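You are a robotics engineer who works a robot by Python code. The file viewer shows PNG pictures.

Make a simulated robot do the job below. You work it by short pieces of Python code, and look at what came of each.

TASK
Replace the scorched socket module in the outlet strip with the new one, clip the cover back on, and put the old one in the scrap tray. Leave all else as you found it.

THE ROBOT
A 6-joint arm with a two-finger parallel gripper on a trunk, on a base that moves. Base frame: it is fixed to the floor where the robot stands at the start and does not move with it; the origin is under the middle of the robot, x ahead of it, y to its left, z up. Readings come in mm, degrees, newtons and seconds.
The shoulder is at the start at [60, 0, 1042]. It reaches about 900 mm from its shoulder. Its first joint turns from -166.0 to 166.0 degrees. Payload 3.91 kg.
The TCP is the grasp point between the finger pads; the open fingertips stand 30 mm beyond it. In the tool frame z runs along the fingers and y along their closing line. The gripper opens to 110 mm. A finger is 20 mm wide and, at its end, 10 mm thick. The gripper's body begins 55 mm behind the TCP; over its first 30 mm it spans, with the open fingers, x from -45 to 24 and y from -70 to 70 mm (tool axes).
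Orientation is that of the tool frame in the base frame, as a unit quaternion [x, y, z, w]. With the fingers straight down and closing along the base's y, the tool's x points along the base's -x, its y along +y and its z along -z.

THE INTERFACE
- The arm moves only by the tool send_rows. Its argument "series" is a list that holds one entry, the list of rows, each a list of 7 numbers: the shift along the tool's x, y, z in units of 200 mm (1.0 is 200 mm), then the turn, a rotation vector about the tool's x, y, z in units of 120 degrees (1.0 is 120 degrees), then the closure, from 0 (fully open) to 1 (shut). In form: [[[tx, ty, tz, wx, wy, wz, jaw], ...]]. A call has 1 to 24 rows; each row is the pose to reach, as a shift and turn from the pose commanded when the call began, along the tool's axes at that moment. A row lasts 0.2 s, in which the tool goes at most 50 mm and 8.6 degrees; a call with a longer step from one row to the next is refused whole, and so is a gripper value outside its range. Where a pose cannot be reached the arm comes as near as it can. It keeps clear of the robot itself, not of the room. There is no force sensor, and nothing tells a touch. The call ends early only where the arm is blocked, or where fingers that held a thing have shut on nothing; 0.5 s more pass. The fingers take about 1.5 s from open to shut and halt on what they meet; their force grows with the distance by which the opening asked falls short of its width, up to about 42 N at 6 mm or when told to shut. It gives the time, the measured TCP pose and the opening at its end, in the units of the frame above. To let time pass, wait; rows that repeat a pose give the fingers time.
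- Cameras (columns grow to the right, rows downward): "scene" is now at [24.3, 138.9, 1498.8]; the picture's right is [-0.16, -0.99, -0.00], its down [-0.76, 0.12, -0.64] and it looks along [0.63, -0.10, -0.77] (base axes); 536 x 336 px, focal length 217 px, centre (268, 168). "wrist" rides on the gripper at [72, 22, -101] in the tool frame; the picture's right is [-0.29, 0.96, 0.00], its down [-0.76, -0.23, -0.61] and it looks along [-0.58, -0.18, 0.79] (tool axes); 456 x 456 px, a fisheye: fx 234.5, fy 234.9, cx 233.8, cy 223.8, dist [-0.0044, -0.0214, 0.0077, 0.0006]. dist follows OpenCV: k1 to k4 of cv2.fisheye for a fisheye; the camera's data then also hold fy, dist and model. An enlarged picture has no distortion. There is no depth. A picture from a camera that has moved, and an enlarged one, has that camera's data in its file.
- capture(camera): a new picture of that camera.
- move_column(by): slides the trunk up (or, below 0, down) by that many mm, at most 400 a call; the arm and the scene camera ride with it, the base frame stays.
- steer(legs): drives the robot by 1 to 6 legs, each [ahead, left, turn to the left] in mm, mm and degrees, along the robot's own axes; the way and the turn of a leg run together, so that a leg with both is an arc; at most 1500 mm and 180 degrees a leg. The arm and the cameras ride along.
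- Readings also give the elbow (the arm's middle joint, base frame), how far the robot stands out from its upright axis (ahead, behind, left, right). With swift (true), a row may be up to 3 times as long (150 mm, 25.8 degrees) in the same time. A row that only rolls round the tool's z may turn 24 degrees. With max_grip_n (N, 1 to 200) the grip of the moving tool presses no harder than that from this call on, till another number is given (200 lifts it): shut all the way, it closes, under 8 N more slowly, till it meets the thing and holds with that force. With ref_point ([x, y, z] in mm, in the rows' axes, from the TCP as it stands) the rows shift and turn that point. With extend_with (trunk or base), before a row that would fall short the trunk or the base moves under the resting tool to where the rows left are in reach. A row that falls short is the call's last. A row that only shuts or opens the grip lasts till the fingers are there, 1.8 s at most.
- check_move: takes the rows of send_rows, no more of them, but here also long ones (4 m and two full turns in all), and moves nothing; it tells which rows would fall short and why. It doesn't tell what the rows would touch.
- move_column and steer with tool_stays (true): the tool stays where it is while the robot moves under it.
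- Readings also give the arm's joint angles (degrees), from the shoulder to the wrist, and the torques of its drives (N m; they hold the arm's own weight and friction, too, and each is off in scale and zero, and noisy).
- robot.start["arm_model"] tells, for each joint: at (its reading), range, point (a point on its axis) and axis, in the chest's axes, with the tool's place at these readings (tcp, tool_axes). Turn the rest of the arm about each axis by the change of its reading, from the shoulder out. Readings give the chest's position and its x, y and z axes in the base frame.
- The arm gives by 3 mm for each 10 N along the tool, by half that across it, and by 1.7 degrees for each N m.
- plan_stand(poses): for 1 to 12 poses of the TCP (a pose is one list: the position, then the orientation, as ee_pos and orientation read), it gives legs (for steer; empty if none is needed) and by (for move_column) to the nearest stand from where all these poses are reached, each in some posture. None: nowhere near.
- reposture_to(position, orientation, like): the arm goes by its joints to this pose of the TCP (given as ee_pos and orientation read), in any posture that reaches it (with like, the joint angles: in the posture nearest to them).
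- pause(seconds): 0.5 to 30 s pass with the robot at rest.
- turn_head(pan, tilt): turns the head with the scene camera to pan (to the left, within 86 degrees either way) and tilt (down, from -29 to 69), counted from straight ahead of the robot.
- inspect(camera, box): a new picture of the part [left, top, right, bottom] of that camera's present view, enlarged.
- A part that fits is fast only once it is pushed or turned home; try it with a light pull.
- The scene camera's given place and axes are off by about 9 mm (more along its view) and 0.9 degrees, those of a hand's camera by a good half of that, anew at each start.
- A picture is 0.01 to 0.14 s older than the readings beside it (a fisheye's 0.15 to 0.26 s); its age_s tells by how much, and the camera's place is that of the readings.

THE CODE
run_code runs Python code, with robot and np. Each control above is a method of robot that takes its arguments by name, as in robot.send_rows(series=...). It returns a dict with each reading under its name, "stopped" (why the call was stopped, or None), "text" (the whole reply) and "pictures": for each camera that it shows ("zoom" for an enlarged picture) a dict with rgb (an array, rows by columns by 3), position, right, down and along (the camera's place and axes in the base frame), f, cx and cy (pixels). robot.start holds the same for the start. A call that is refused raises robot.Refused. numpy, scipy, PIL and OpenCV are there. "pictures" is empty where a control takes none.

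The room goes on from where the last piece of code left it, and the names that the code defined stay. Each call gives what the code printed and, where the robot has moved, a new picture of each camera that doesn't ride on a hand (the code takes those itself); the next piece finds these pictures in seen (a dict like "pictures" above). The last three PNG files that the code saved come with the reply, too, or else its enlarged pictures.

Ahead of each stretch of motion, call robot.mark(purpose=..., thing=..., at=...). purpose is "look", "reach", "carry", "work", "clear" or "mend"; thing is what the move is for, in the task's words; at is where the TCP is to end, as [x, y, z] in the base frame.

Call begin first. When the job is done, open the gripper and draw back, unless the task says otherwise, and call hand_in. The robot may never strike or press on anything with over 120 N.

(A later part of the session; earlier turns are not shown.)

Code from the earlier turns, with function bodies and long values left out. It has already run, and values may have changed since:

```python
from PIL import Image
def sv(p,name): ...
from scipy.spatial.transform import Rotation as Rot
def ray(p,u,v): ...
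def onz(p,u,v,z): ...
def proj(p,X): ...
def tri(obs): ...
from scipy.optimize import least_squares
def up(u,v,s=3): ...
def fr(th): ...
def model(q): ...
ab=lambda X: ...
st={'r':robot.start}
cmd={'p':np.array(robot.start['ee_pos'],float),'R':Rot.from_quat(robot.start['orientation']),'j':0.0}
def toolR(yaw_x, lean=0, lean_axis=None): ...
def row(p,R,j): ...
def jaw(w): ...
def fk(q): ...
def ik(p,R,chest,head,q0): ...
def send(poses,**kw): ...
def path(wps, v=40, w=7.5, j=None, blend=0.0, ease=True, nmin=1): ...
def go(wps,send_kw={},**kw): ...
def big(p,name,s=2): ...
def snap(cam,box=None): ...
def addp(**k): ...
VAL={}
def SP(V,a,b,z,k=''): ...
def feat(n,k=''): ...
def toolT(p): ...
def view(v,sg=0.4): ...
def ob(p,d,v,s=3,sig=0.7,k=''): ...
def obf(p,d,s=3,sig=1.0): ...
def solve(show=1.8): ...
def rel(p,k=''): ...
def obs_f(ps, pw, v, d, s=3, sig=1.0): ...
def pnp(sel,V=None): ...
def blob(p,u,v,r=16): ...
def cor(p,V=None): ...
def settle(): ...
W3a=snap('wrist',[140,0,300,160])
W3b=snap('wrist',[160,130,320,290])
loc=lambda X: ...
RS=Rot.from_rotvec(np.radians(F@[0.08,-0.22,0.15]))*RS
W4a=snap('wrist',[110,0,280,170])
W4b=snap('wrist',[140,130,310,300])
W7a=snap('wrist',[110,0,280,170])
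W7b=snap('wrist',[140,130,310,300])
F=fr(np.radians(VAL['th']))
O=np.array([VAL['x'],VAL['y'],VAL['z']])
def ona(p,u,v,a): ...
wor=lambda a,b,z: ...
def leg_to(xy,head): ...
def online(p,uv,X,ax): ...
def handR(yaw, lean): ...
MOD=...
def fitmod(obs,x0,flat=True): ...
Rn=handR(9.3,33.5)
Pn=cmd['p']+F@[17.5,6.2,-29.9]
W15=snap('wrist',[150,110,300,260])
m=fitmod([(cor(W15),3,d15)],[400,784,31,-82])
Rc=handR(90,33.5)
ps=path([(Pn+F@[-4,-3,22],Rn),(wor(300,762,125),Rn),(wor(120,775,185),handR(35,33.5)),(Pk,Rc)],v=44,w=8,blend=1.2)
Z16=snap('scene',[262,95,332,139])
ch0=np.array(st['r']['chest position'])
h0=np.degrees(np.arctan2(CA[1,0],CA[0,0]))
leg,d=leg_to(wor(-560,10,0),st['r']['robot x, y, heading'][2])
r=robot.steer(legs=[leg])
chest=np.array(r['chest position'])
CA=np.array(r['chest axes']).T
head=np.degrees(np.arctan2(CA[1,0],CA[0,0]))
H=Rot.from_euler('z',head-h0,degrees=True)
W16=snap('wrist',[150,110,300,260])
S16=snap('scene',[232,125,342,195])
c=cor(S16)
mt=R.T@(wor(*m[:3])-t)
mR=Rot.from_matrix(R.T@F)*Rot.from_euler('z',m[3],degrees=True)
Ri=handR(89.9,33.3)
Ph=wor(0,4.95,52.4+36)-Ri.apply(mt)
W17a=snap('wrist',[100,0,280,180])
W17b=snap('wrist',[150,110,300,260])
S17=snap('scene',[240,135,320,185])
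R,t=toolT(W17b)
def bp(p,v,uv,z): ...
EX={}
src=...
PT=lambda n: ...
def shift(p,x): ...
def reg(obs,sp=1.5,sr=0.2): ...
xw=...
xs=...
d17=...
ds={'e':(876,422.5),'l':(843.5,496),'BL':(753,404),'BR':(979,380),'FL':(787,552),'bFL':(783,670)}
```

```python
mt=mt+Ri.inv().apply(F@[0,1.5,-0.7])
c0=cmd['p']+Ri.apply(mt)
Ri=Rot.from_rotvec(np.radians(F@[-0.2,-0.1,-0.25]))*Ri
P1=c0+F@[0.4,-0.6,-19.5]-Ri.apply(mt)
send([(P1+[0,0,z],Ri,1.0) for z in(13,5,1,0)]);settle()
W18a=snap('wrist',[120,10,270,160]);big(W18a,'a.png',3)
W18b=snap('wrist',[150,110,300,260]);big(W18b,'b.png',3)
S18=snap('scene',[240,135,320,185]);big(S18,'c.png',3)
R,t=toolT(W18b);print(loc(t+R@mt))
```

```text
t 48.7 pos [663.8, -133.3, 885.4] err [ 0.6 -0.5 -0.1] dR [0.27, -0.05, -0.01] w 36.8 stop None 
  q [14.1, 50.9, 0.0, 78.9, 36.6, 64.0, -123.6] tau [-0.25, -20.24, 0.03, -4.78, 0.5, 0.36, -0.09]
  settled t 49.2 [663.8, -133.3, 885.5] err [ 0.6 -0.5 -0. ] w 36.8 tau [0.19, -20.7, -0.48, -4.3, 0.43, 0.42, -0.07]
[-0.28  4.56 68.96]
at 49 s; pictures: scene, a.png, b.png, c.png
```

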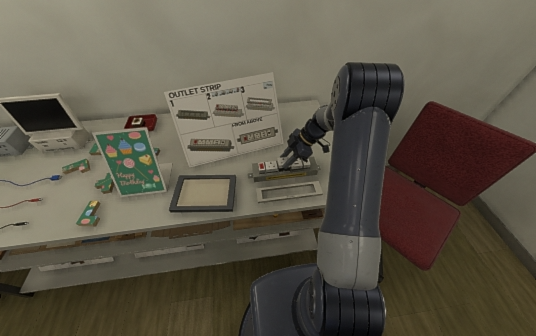

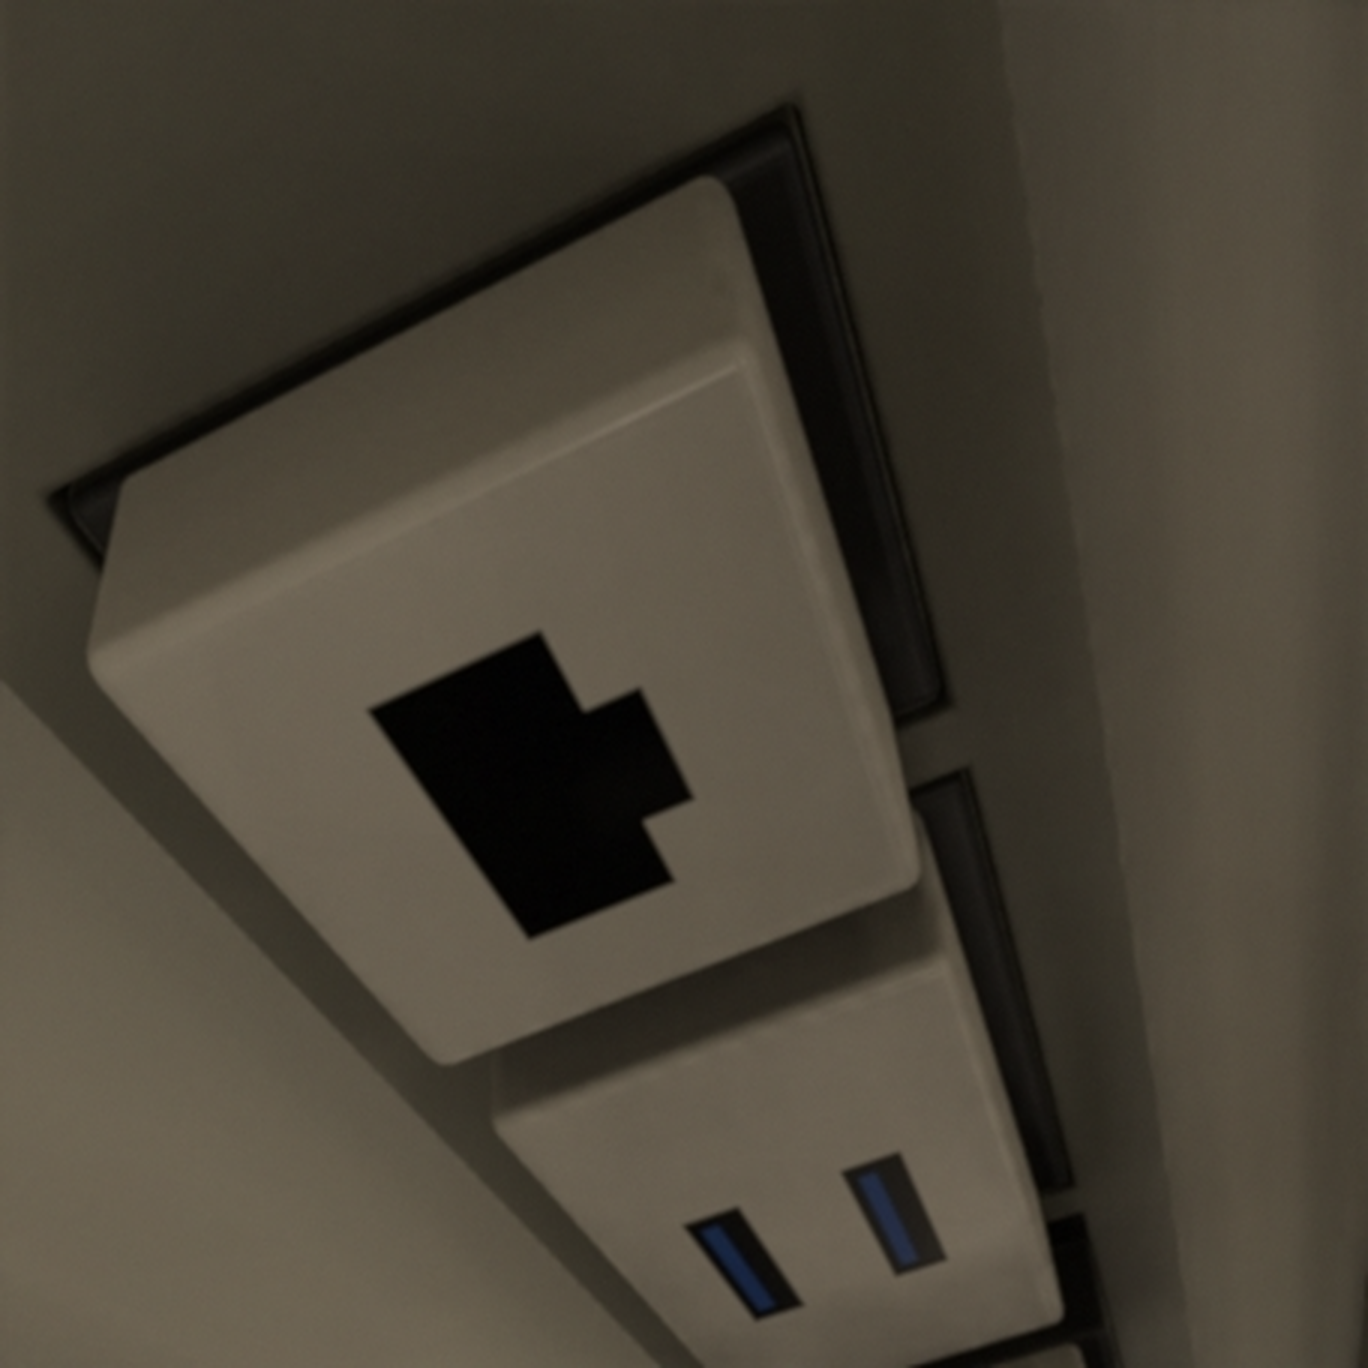

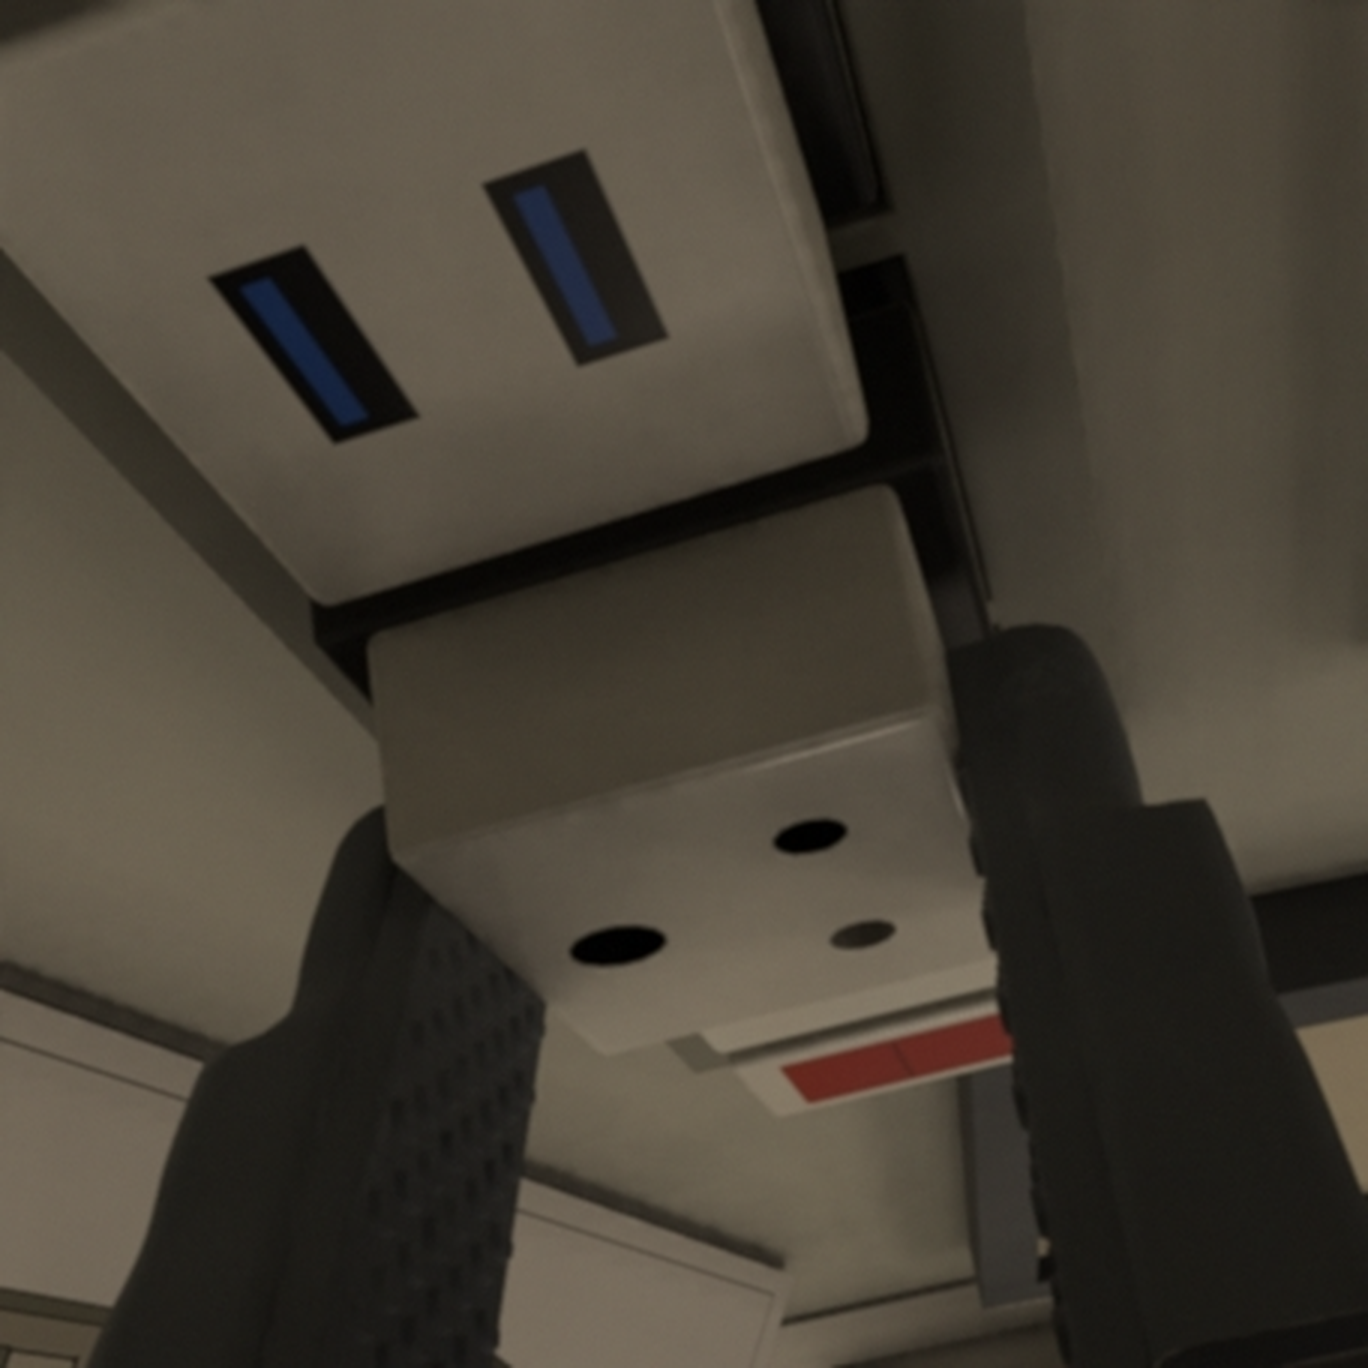

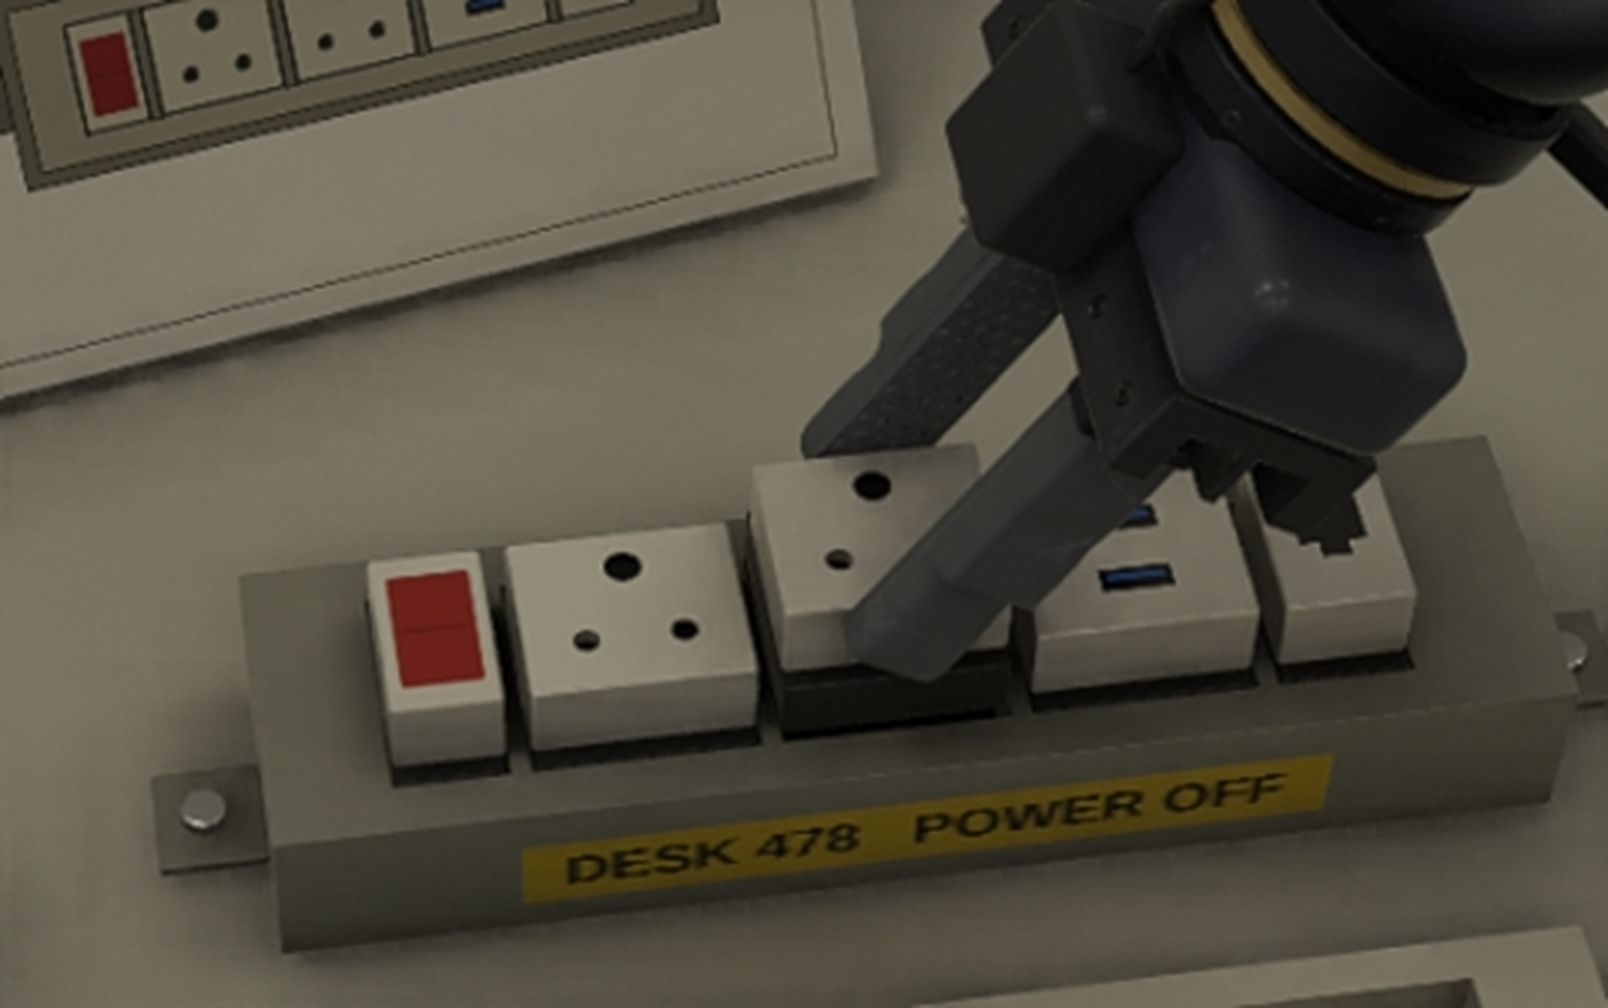

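```python
xw=reg([(W18a,3,{'nBR':(367,710),'nFR':(541,630),'nBL':(529,941),'nFL':(675,881),'u2FR':(899,1152)}),(W18b,3,{'u1BR':(207,277),'u1BL':(334,444),'u1FL':(420,417),'u2BL':(579,367),'u2FL':(669,337),'u2FR':(584,149),'pFR':(905,254)})])
ds={'e':(872,485),'l':(839,559)}
for n in'el':X,e=tri([(shift(cor(W18b),xw),*up(*d17[n])),(shift(cor(S17),xs),*up(*ds[n]))]);print(n,loc(X)-MOD[n],e[0])
m18=fitmod([(shift(cor(W18b),xw),3,d17)],[0,5,68,0],flat=False)
def crop(p,box,name,s=10,g=0.6):
    im=(255*(p['rgb']/255.)**g).astype(np.uint8);im=Image.fromarray(im).crop(box);im.resize((im.width*s,im.height*s),Image.BICUBIC).save(name)
crop(S18,(235,190,365,260),'a.png')
```

```text
reg [-0.28  1.02 -1.27] [ 0.35  0.06 -0.07] rms 0.39195618246215913 1.4831809986027764
e [-0.33  5.58 68.5 ] 0.007462251547122081
l [-0.35  5.72 68.58] 0.05079970561848011
module [-0.47  4.25 69.05  0.25  0.2   0.33] rms 0.4652881182387416 sd [0.05 0.18 0.11 0.15 0.15 0.13]
at 49 s; pictures: a.png
```

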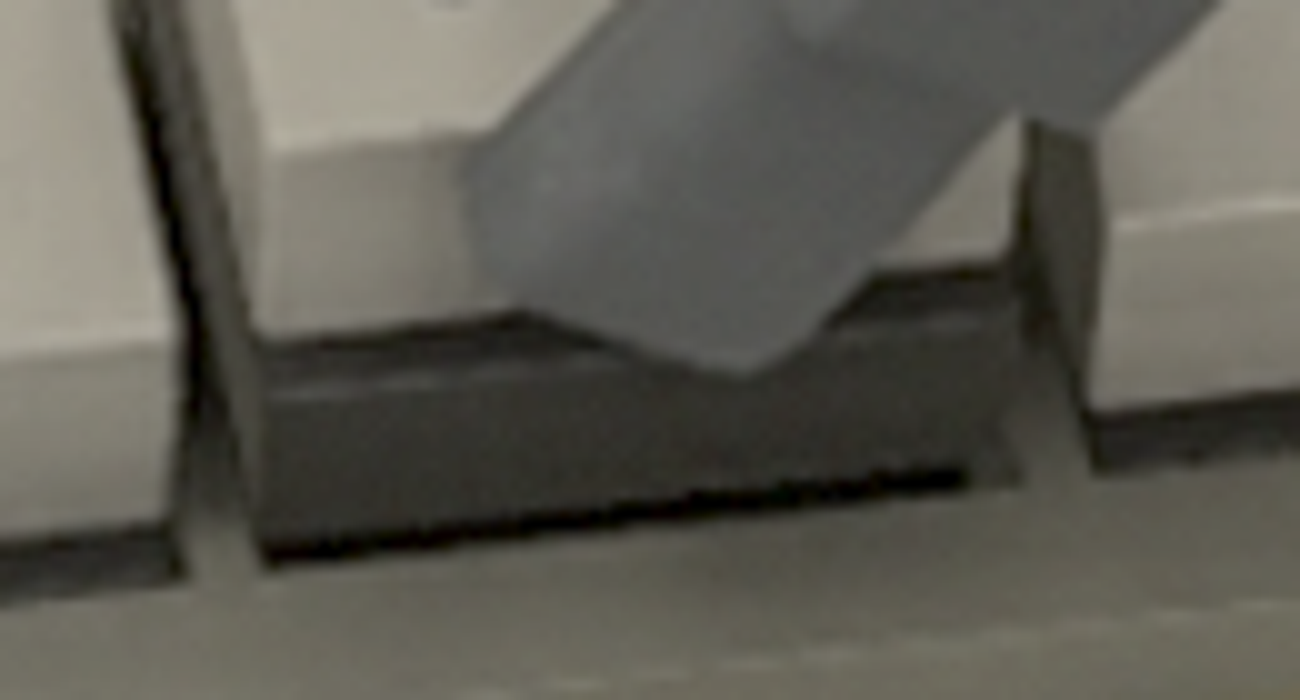

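```python
P2=P1+F@[0.35,-0.7,0]
robot.mark(purpose='work',thing='new socket module',at=(P2-[0,0,16.1]).tolist())
send([(P2-[0,0,z],Ri,1.0) for z in(1,3,5,8,11,14,16.5,18.5,20)]);settle()
W19b=snap('wrist',[150,110,300,260]);big(W19b,'b.png',3)
S19=snap('scene',[240,135,320,185]);big(S19,'c.png',3)
R,t=toolT(W19b);print(loc(t+R@mt))
```

```text
t 51.3 pos [663.8, -134.5, 870.5] err [ 0.6 -0.9  5. ] dR [0.66, -0.22, 0.05] w 36.8 stop None 
  q [14.4, 53.1, 0.0, 78.4, 37.4, 63.0, -125.2] tau [1.67, -14.4, -0.28, -3.26, -0.87, -1.63, -0.2]
  settled t 51.8 [663.8, -134.5, 870.5] err [ 0.6 -0.9  5. ] w 36.8 tau [1.97, -14.5, 0.5, -3.63, -0.95, -1.37, -0.07]
[ 0.45  3.61 53.27]
at 52 s; pictures: scene, b.png, c.png
```

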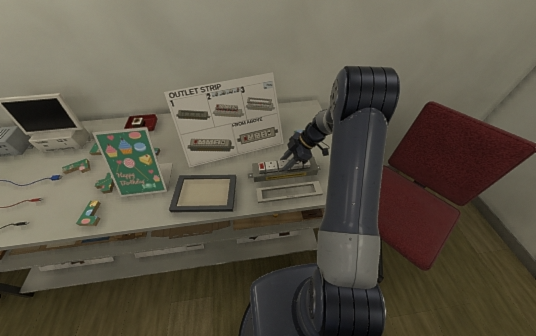

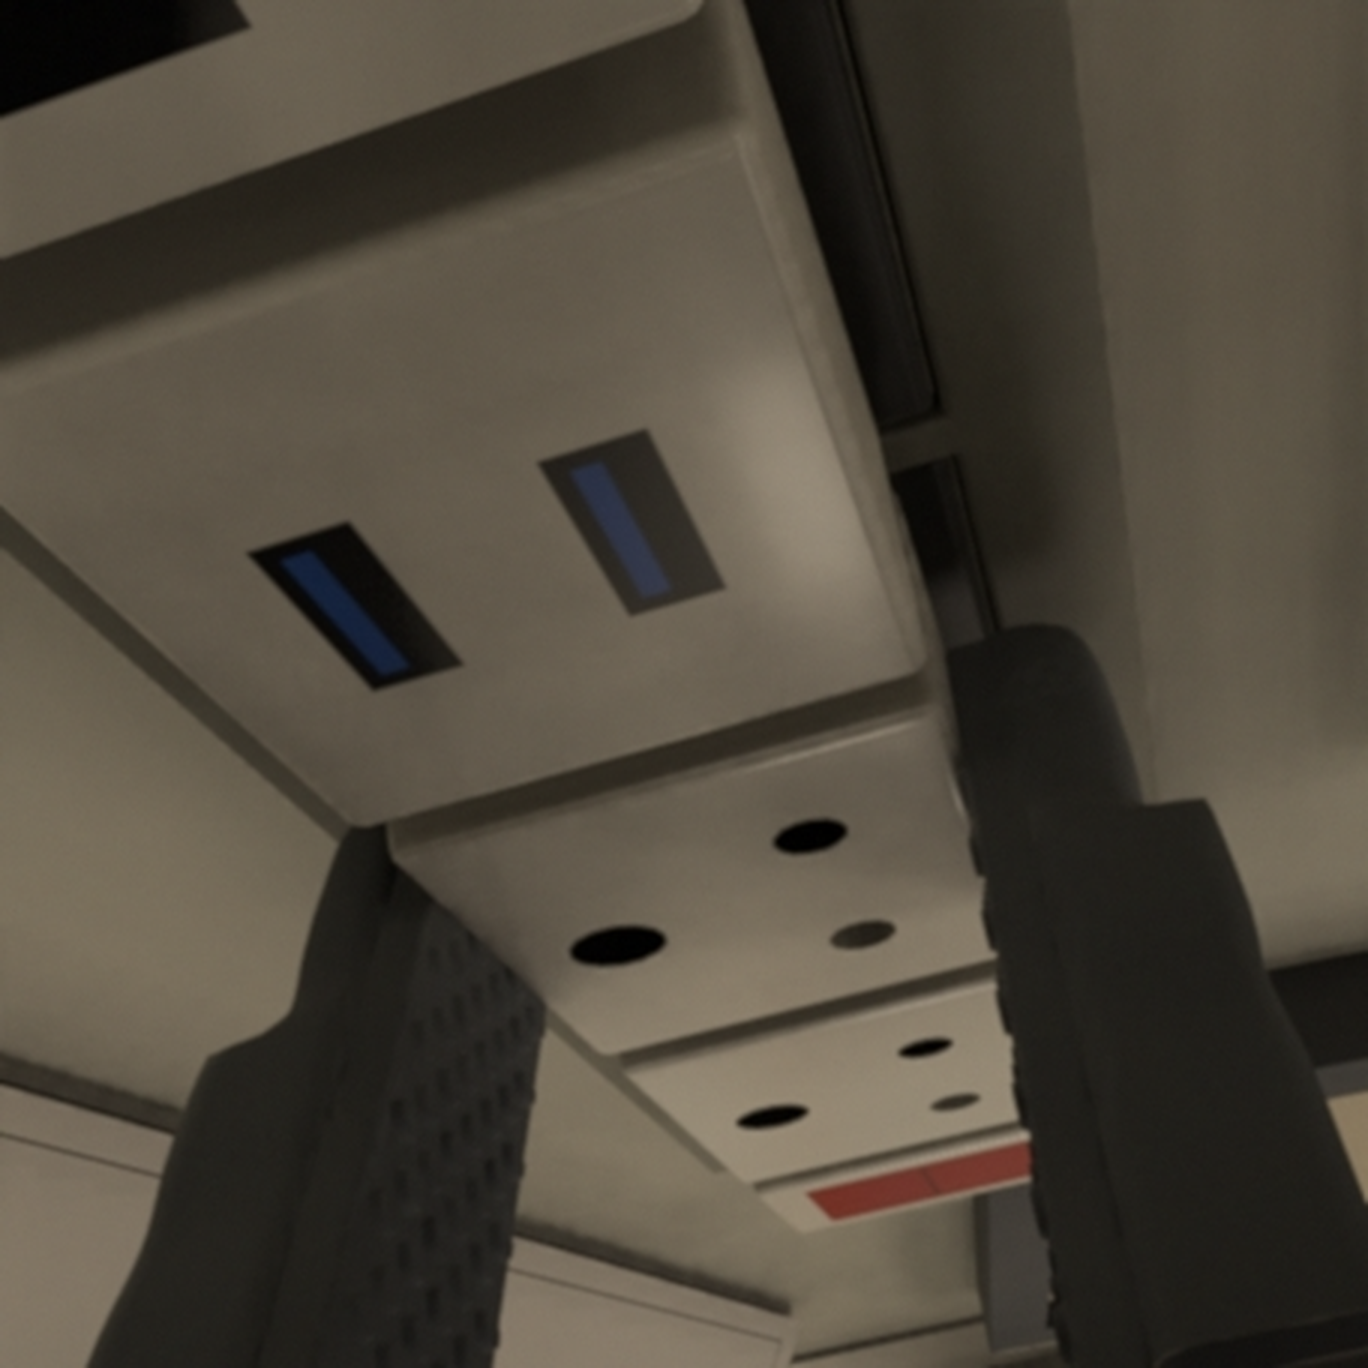

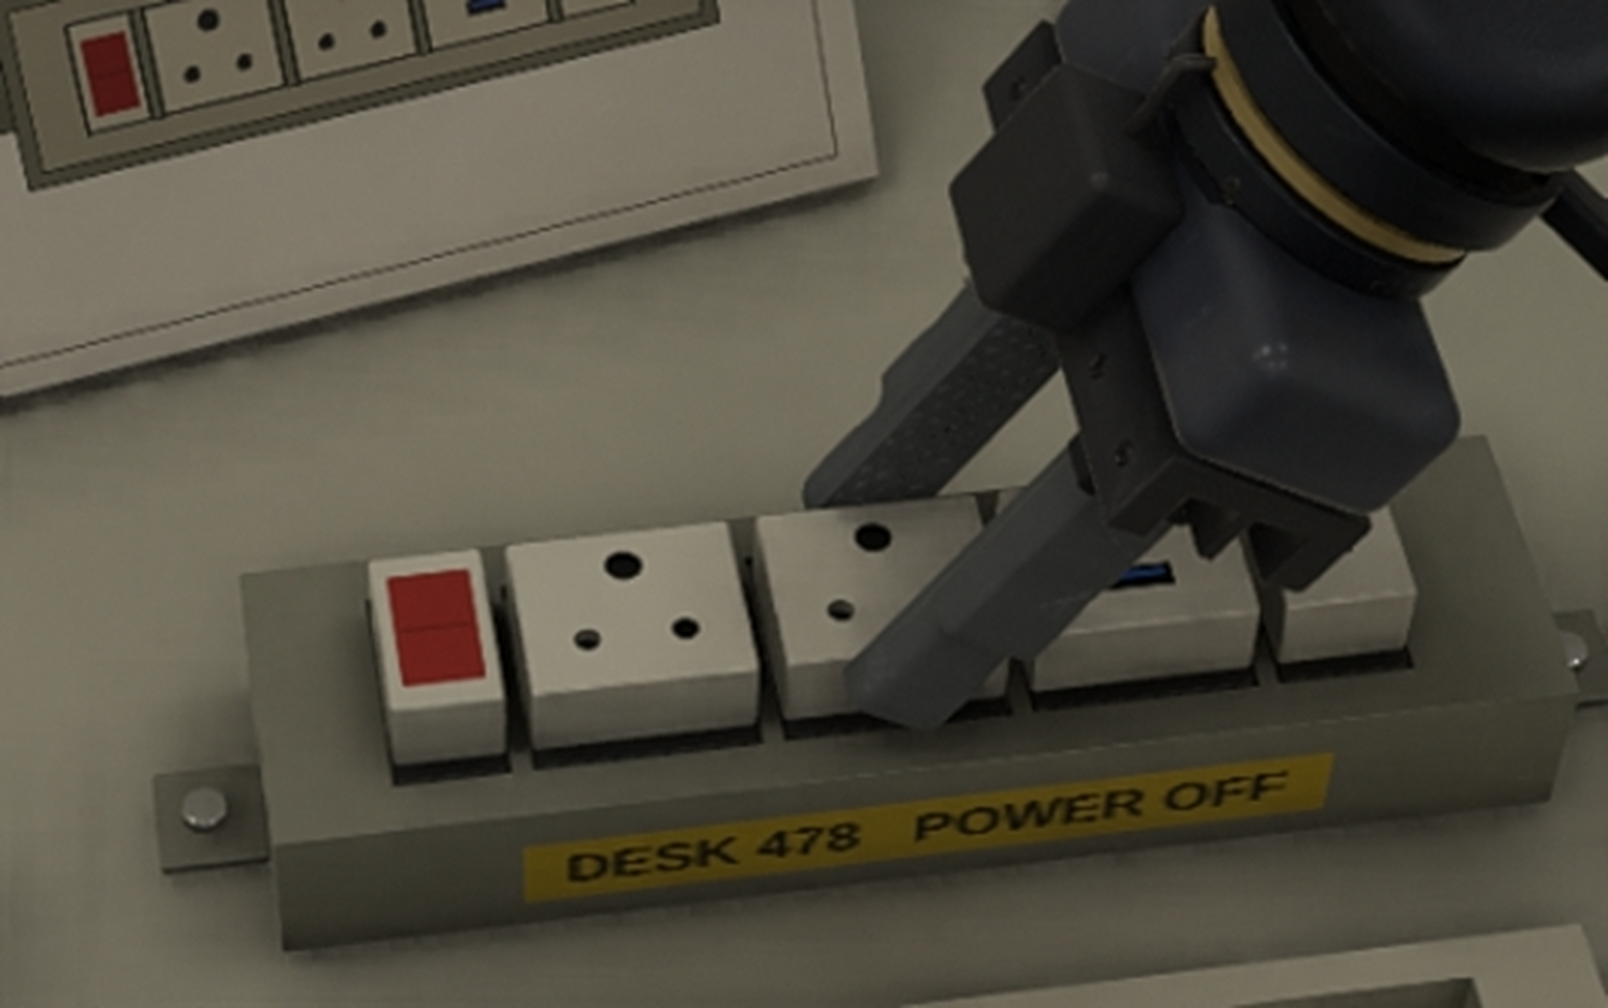

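```python
xw=reg([(W19b,3,{'nFL':(250,26),'u1BR':(245,552),'u1BL':(373,691),'u1FL':(465,664),'u2BL':(632,617),'u2FL':(726,588),'u2FR':(647,428),'pFR':(958,453),'m1.e':(772.5,1116),'m1.r':(924.5,1047.5),'m1.l':(955,1102)})],sr=0.5)
def holes(S,guess):
    return {n:blob(S,*up(*uv),r=10) for n,uv in guess.items()}
G={'m1.e':(622,566),'m1.r':(685,628),'m2.e':(873,537)}
h=holes(S19,G);print(h)
off=np.mean([h[n]-proj(cor(S19),PT(n))[0] for n in('m1.e','m1.r')],0)
print('scene',ona(cor(S19),*(h['m2.e']-off),10.28),ona(cor(S19),*(h['m1.e']-off),10.28))
for n in 'elr':
    o,d=ray(shift(cor(W19b),xw),*up(*d17[n]));o=loc(o);d=F.T@d;print(n,o+d*(4.7+MOD[n][1]-o[1])/d[1]-MOD[n])
X,e=tri([(shift(cor(W19b),xw),*up(*d17['e'])),(cor(S19),*(h['m2.e']-off))]);print(loc(X)-MOD['e'],e)
```

```text
reg [-0.5   1.41 -0.93] [-0.01  0.18 -0.04] rms 0.7115919604402712 2.559869970076619
{'m1.e': array([207.3 , 188.08]), 'm1.r': array([228.04, 209.06]), 'm2.e': array([290.54, 178.58])}
scene [10.28  4.83 52.49] [10.28 53.93 52.38]
e [-0.03  4.7  52.27]
l [-0.02  4.7  52.51]
r [-0.03  4.7  52.3 ]
[ 0.06  4.79 52.29] [0.08195080098008112, 0.08195080098000512]
at 52 s; pictures: none, as the robot has not moved
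```

```python
robot.mark(purpose='work',thing='new socket module',at=(P2-[0,0,15]).tolist())
send([(P2-[0,0,z],Ri,1.0) for z in(17,14.5,13.4)]);settle()
S20=snap('scene',[240,135,320,185]);big(S20,'c.png',2)
def hcheck(S):
    h=holes(S,G);off=np.mean([h[n]-proj(cor(S),PT(n))[0] for n in('m1.e','m1.r')],0)
    print('scene',ona(cor(S),*(h['m2.e']-off),10.28),ona(cor(S),*(h['m1.e']-off),10.28))
hcheck(S20)
```

```text
t 52.5 pos [663.9, -134.3, 870.6] err [ 0.7 -0.7 -1.5] dR [0.53, -0.04, 0.09] w 36.8 stop None 
  q [14.3, 52.8, 0.0, 78.7, 37.2, 62.9, -125.0] tau [0.4, -24.13, -0.13, -5.87, 0.56, 0.31, 0.01]
  settled t 53.0 [664.0, -134.2, 870.7] err [ 0.8 -0.6 -1.4] w 36.8 tau [0.56, -24.05, -0.15, -6.6, 0.9, 0.28, -0.07]
scene [10.28  4.97 52.45] [10.28 53.93 52.34]
at 53 s; pictures: scene, c.png
```

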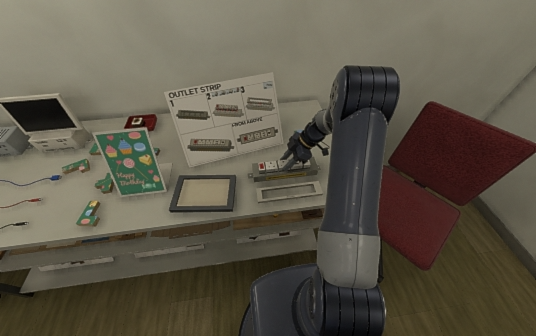

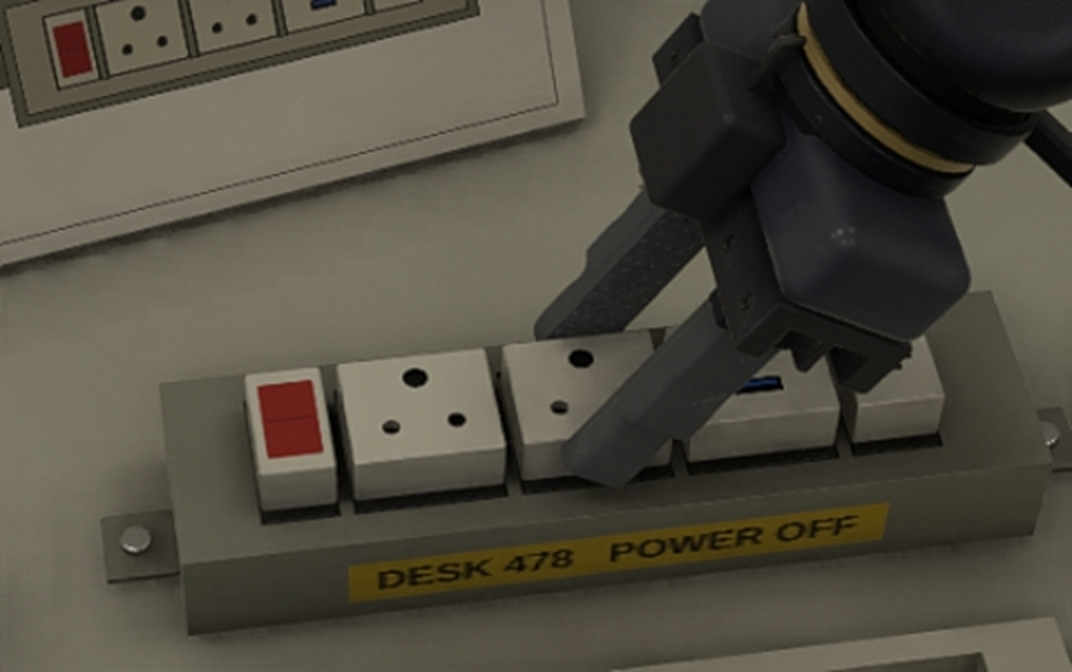

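```python
c=cor(S16)
print([loc(onz(c,*up(*uv),O[2]+12.1)) for uv in[(363,914),(1256,805),(1321,987),(435,936),(1181,843),(1221,966)]])
P3=P2-[0,0,15.2]
robot.mark(purpose='clear',thing='new socket module',at=(P3+[0,0,35]).tolist())
send([(P3,Ri,1.0),(P3,Ri,jaw(56))])
Pg=wor(-100,-0.2,32.7)
robot.mark(purpose='reach',thing='cover',at=Pg.tolist())
ps=path([(P3+[0,0,38],Ri),(Pg+[0,0,68],RS),(Pg+[0,0,3],RS)],v=28,w=8,blend=0.8)
ps=[(p,R,jaw(74)) for p,R,j in ps]
print([loc(p+R.apply([0,0,30])) for p,R,_ in ps])
send(ps+[(Pg,RS,jaw(74)),(Pg,RS,jaw(74)),(Pg,RS,1.0)])
W21a=snap('wrist',[110,0,280,170]);big(W21a,'a.png',3)
W21b=snap('wrist',[140,130,310,300]);big(W21b,'b.png',3)
S21=snap('scene',[238,145,338,208]);big(S21,'c.png',3)
rel(W21b)
```

```text
[array([-72.14, 121.69,  12.1 ]), array([ -72.12, -119.18,   12.1 ]), array([-130.09, -119.33,   12.1 ]), array([-81.67, 103.86,  12.1 ]), array([-81.24, -95.96,  12.1 ]), array([-120.21,  -95.74,   12.1 ])]
t 53.7 pos [665.1, -135.0, 871.8] err [ 1.9 -1.4  1.5] dR [0.18, -0.12, -0.04] w 55.6 stop None 
  q [14.3, 52.6, 0.0, 78.8, 37.1, 62.5, -125.0] tau [-0.39, -19.85, -0.44, -4.12, 0.44, 0.33, -0.13]
[array([ 1.19,  8.07, 54.56]), array([-0.53,  8.21, 73.29]), array([-15.65,   6.94,  79.6 ]), array([-38.41,   5.21,  76.54]), array([-61.16,   3.3 ,  73.96]), array([-83.75,   1.27,  71.69]), array([-97.79,  -0.33,  60.69]), array([-99.88,  -0.16,  36.93]), array([-99.88,  -0.16,  16.11]), array([-99.88,  -0.16,   5.7 ])]
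t 57.3 pos [571.6, -91.9, 833.7] err [ 1.   0.7 -0. ] dR [-0.1, 0.17, -0.13] w 56.9 stop None 
  q [0.2, 42.1, 0.0, 103.0, 0.1, 34.7, -89.6] tau [0.15, -16.18, -0.28, -3.0, -0.1, -0.06, -0.11]
TCP in strip [-99.87  -0.44  33.36] tips [-99.88  -0.36   3.61] rot [ 0.16  0.02 -0.19]
at 57 s; pictures: scene, a.png, b.png, c.png
```

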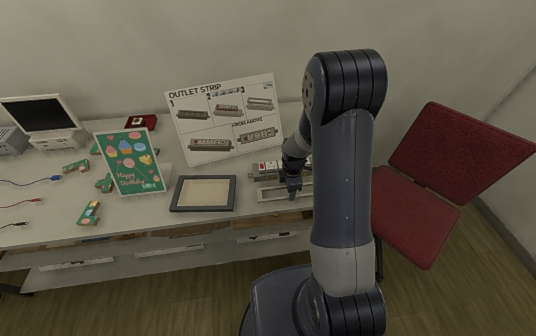

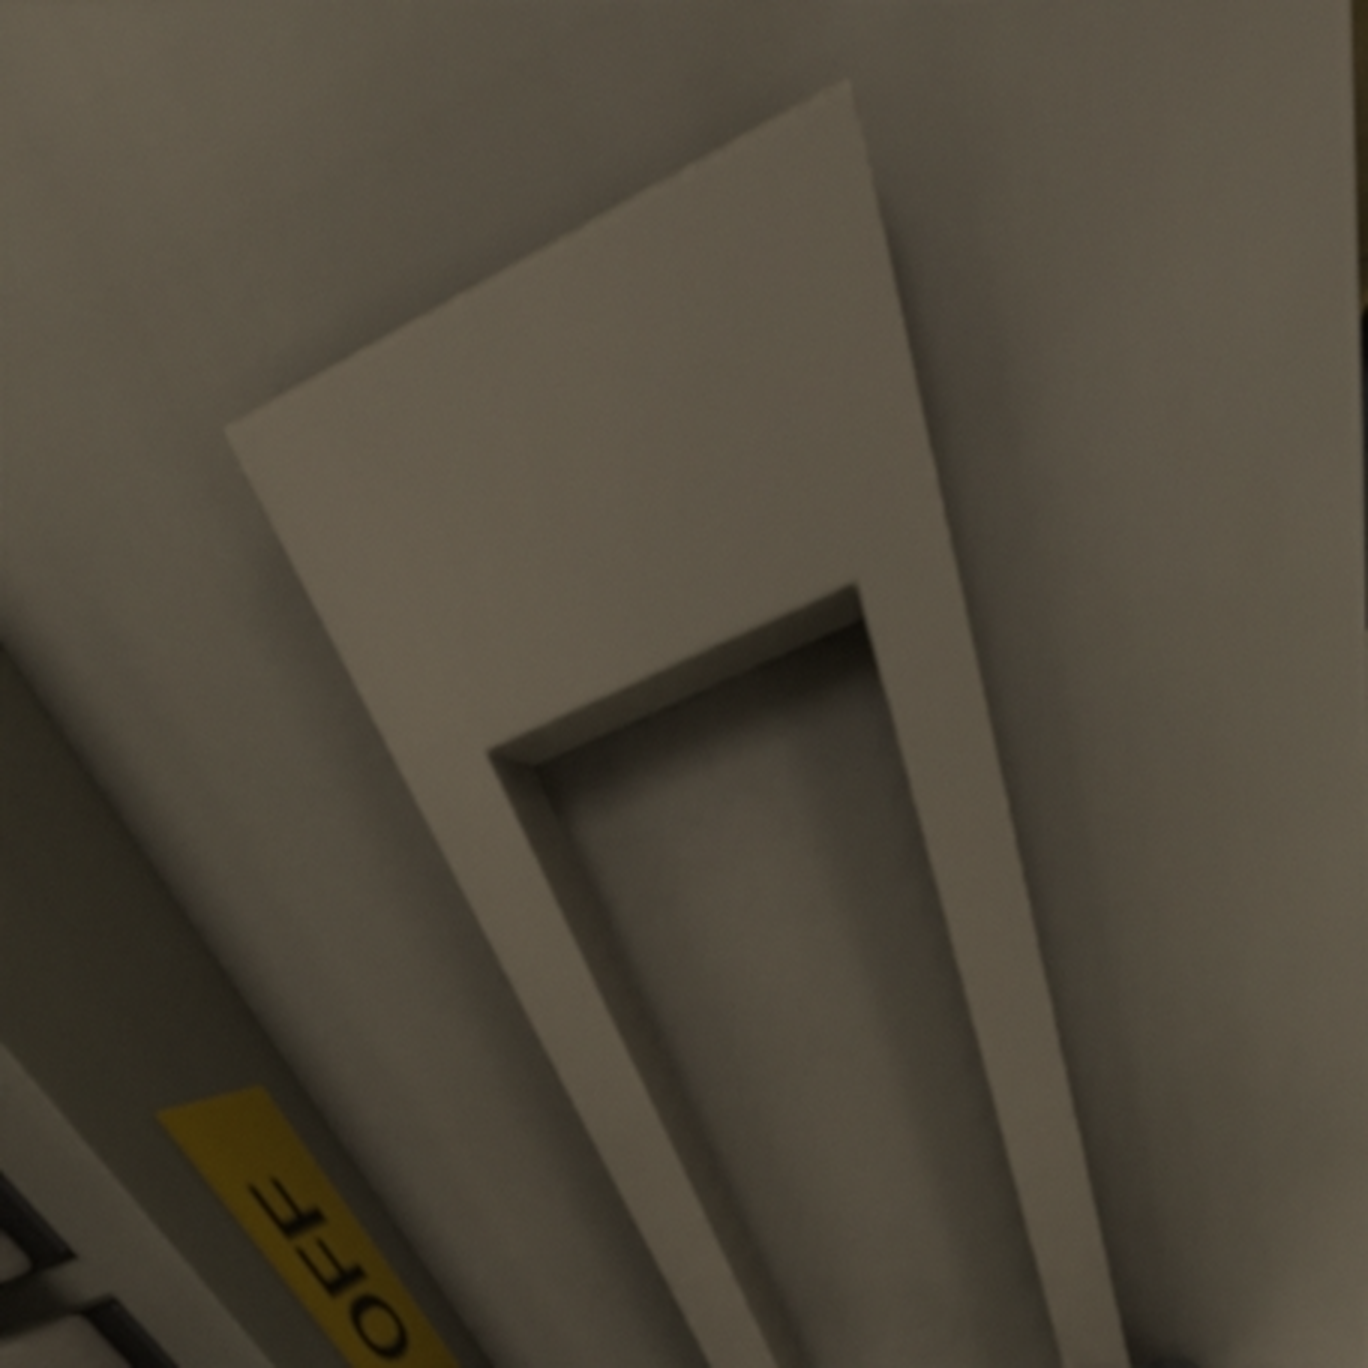

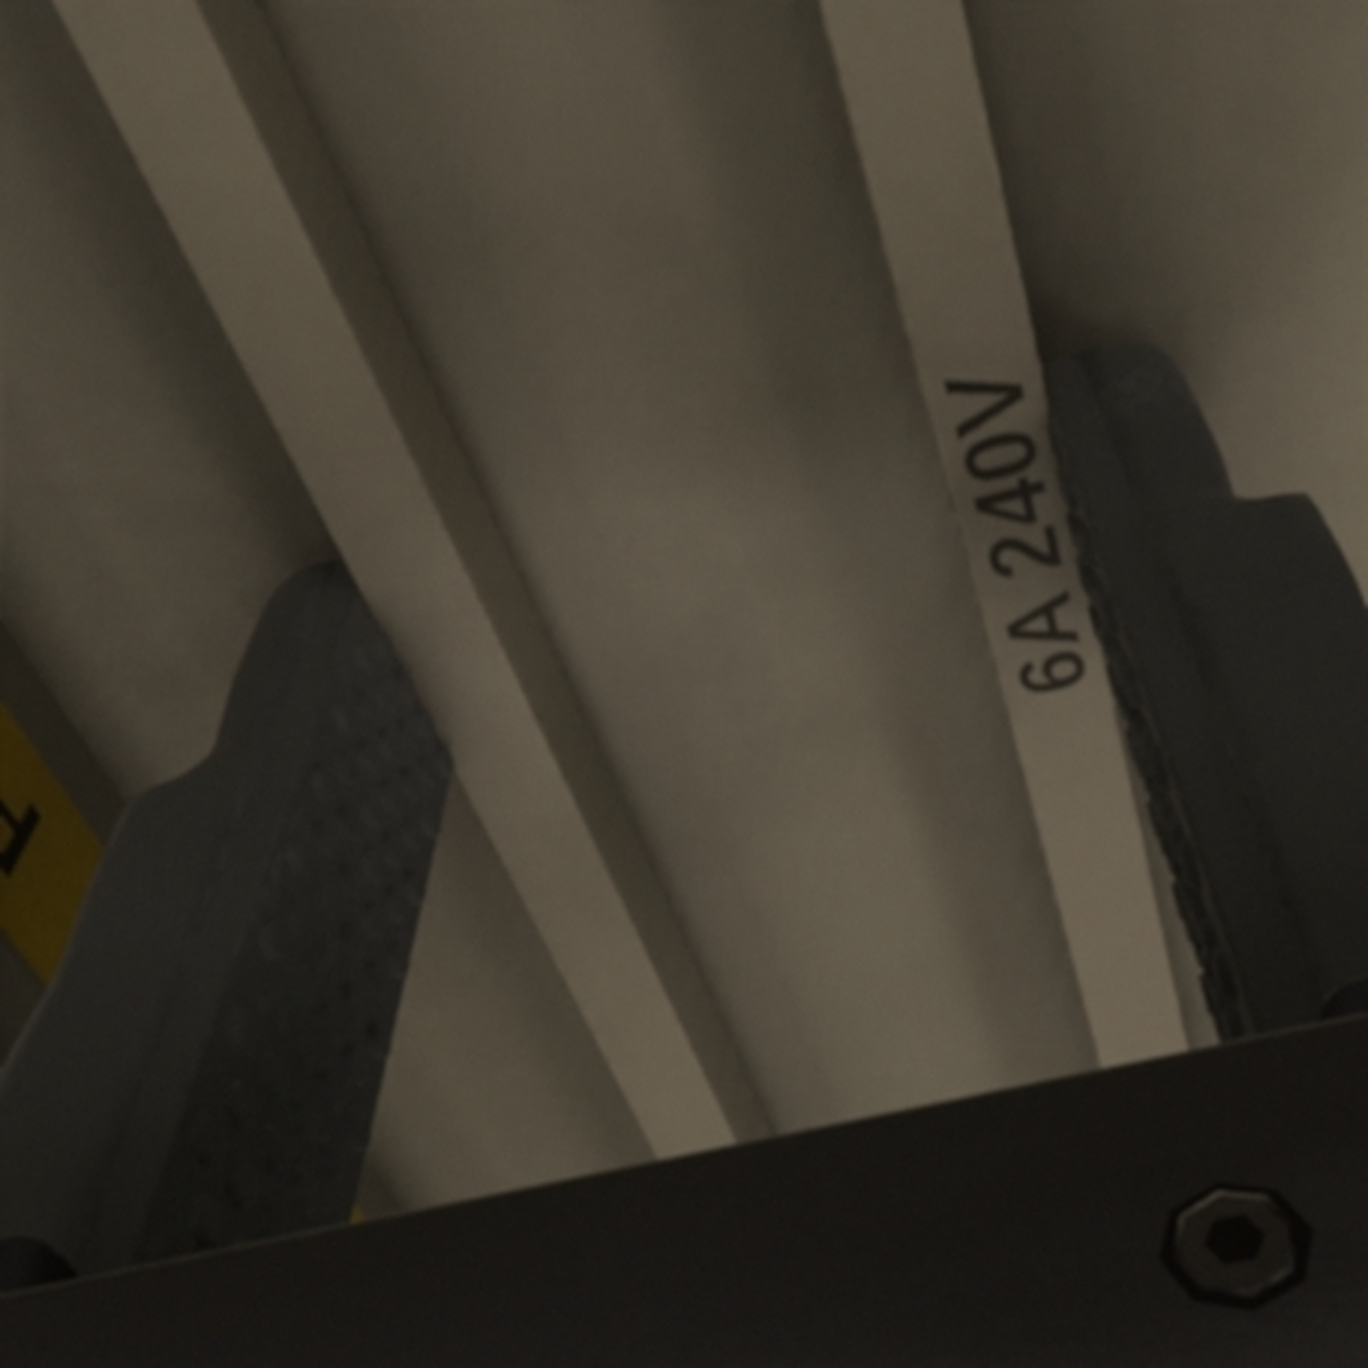

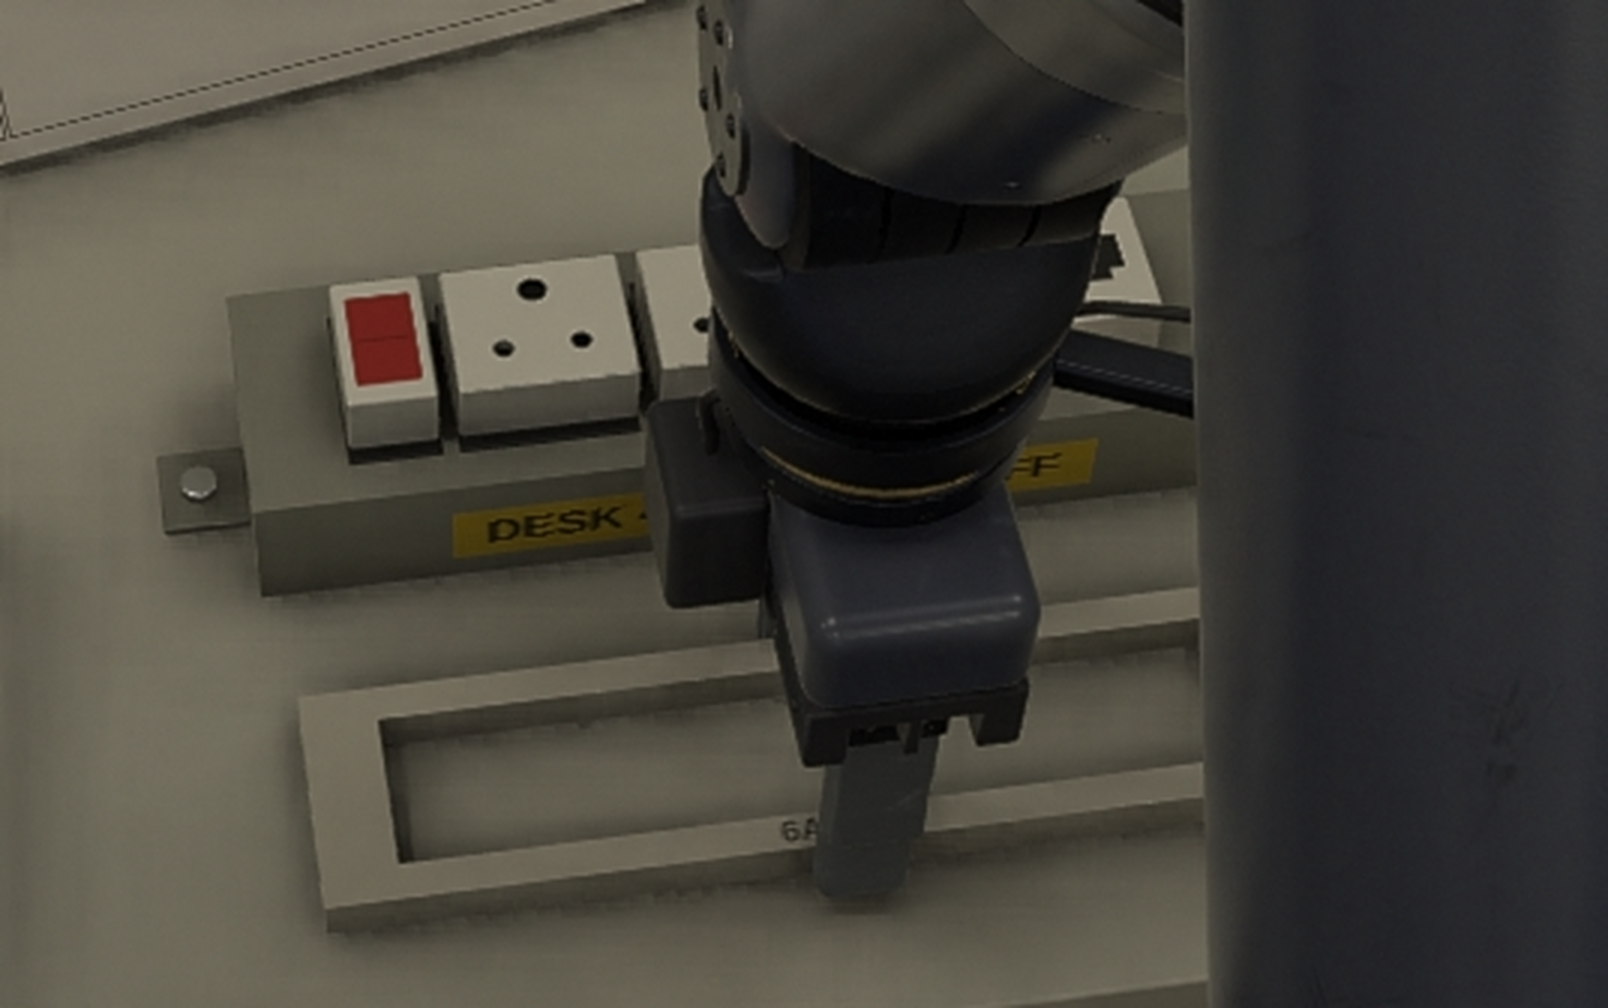

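```python
Rv=Rot.from_rotvec(np.radians([0,0,0.1]))*RS
Pv=wor(0,-0.5,90)
robot.mark(purpose='carry',thing='cover',at=wor(0,-0.5,68.4).tolist())
ps=path([(Pg+[0,0,76],RS),(Pv+[0,0,19],Rv),(Pv+[0,0,2],Rv)],v=26,blend=0.7)
print([loc(p)-[0,0,33.3] for p,R,_ in ps])
send(ps+[(Pv,Rv,1.0)]);settle()
W22a=snap('wrist',[110,0,280,170]);big(W22a,'a.png',3)
W22b=snap('wrist',[140,130,310,300]);big(W22b,'b.png',3)
S22=snap('scene',[240,135,320,185]);big(S22,'c.png',3)
rel(W22b)
```

```text
[array([-100.  ,   -0.2 ,    8.59]), array([-100.  ,   -0.2 ,   26.97]), array([-100.  ,   -0.2 ,   49.95]), array([-96.6 ,  -0.21,  69.54]), array([-79.5 ,  -0.26,  75.46]), array([-56.52,  -0.33,  75.53]), array([-33.55,  -0.4 ,  75.6 ]), array([-10.57,  -0.47,  75.67]), array([-0.01, -0.5 , 67.88]), array([-0. , -0.5, 58.7])]
t 59.8 pos [665.0, -126.8, 891.0] err [ 0.2 -0.9 -0. ] dR [-0.0, 0.23, -0.23] w 56.9 stop None 
  q [0.4, 45.1, 0.0, 81.4, 0.1, 53.4, -89.8] tau [-0.24, -19.06, -0.4, -5.19, -0.06, 0.07, -0.07]
  settled t 60.3 [665.0, -126.8, 891.2] err [ 0.2 -0.9  0.2] w 56.9 tau [-0.04, -19.31, -0.36, -5.22, -0.07, 0.0, -0.03]
TCP in strip [-0.38 -0.55 89.87] tips [-0.42 -0.5  60.11] rot [ 0.1   0.07 -0.2 ]
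at 60 s; pictures: scene, a.png, b.png, c.png
```

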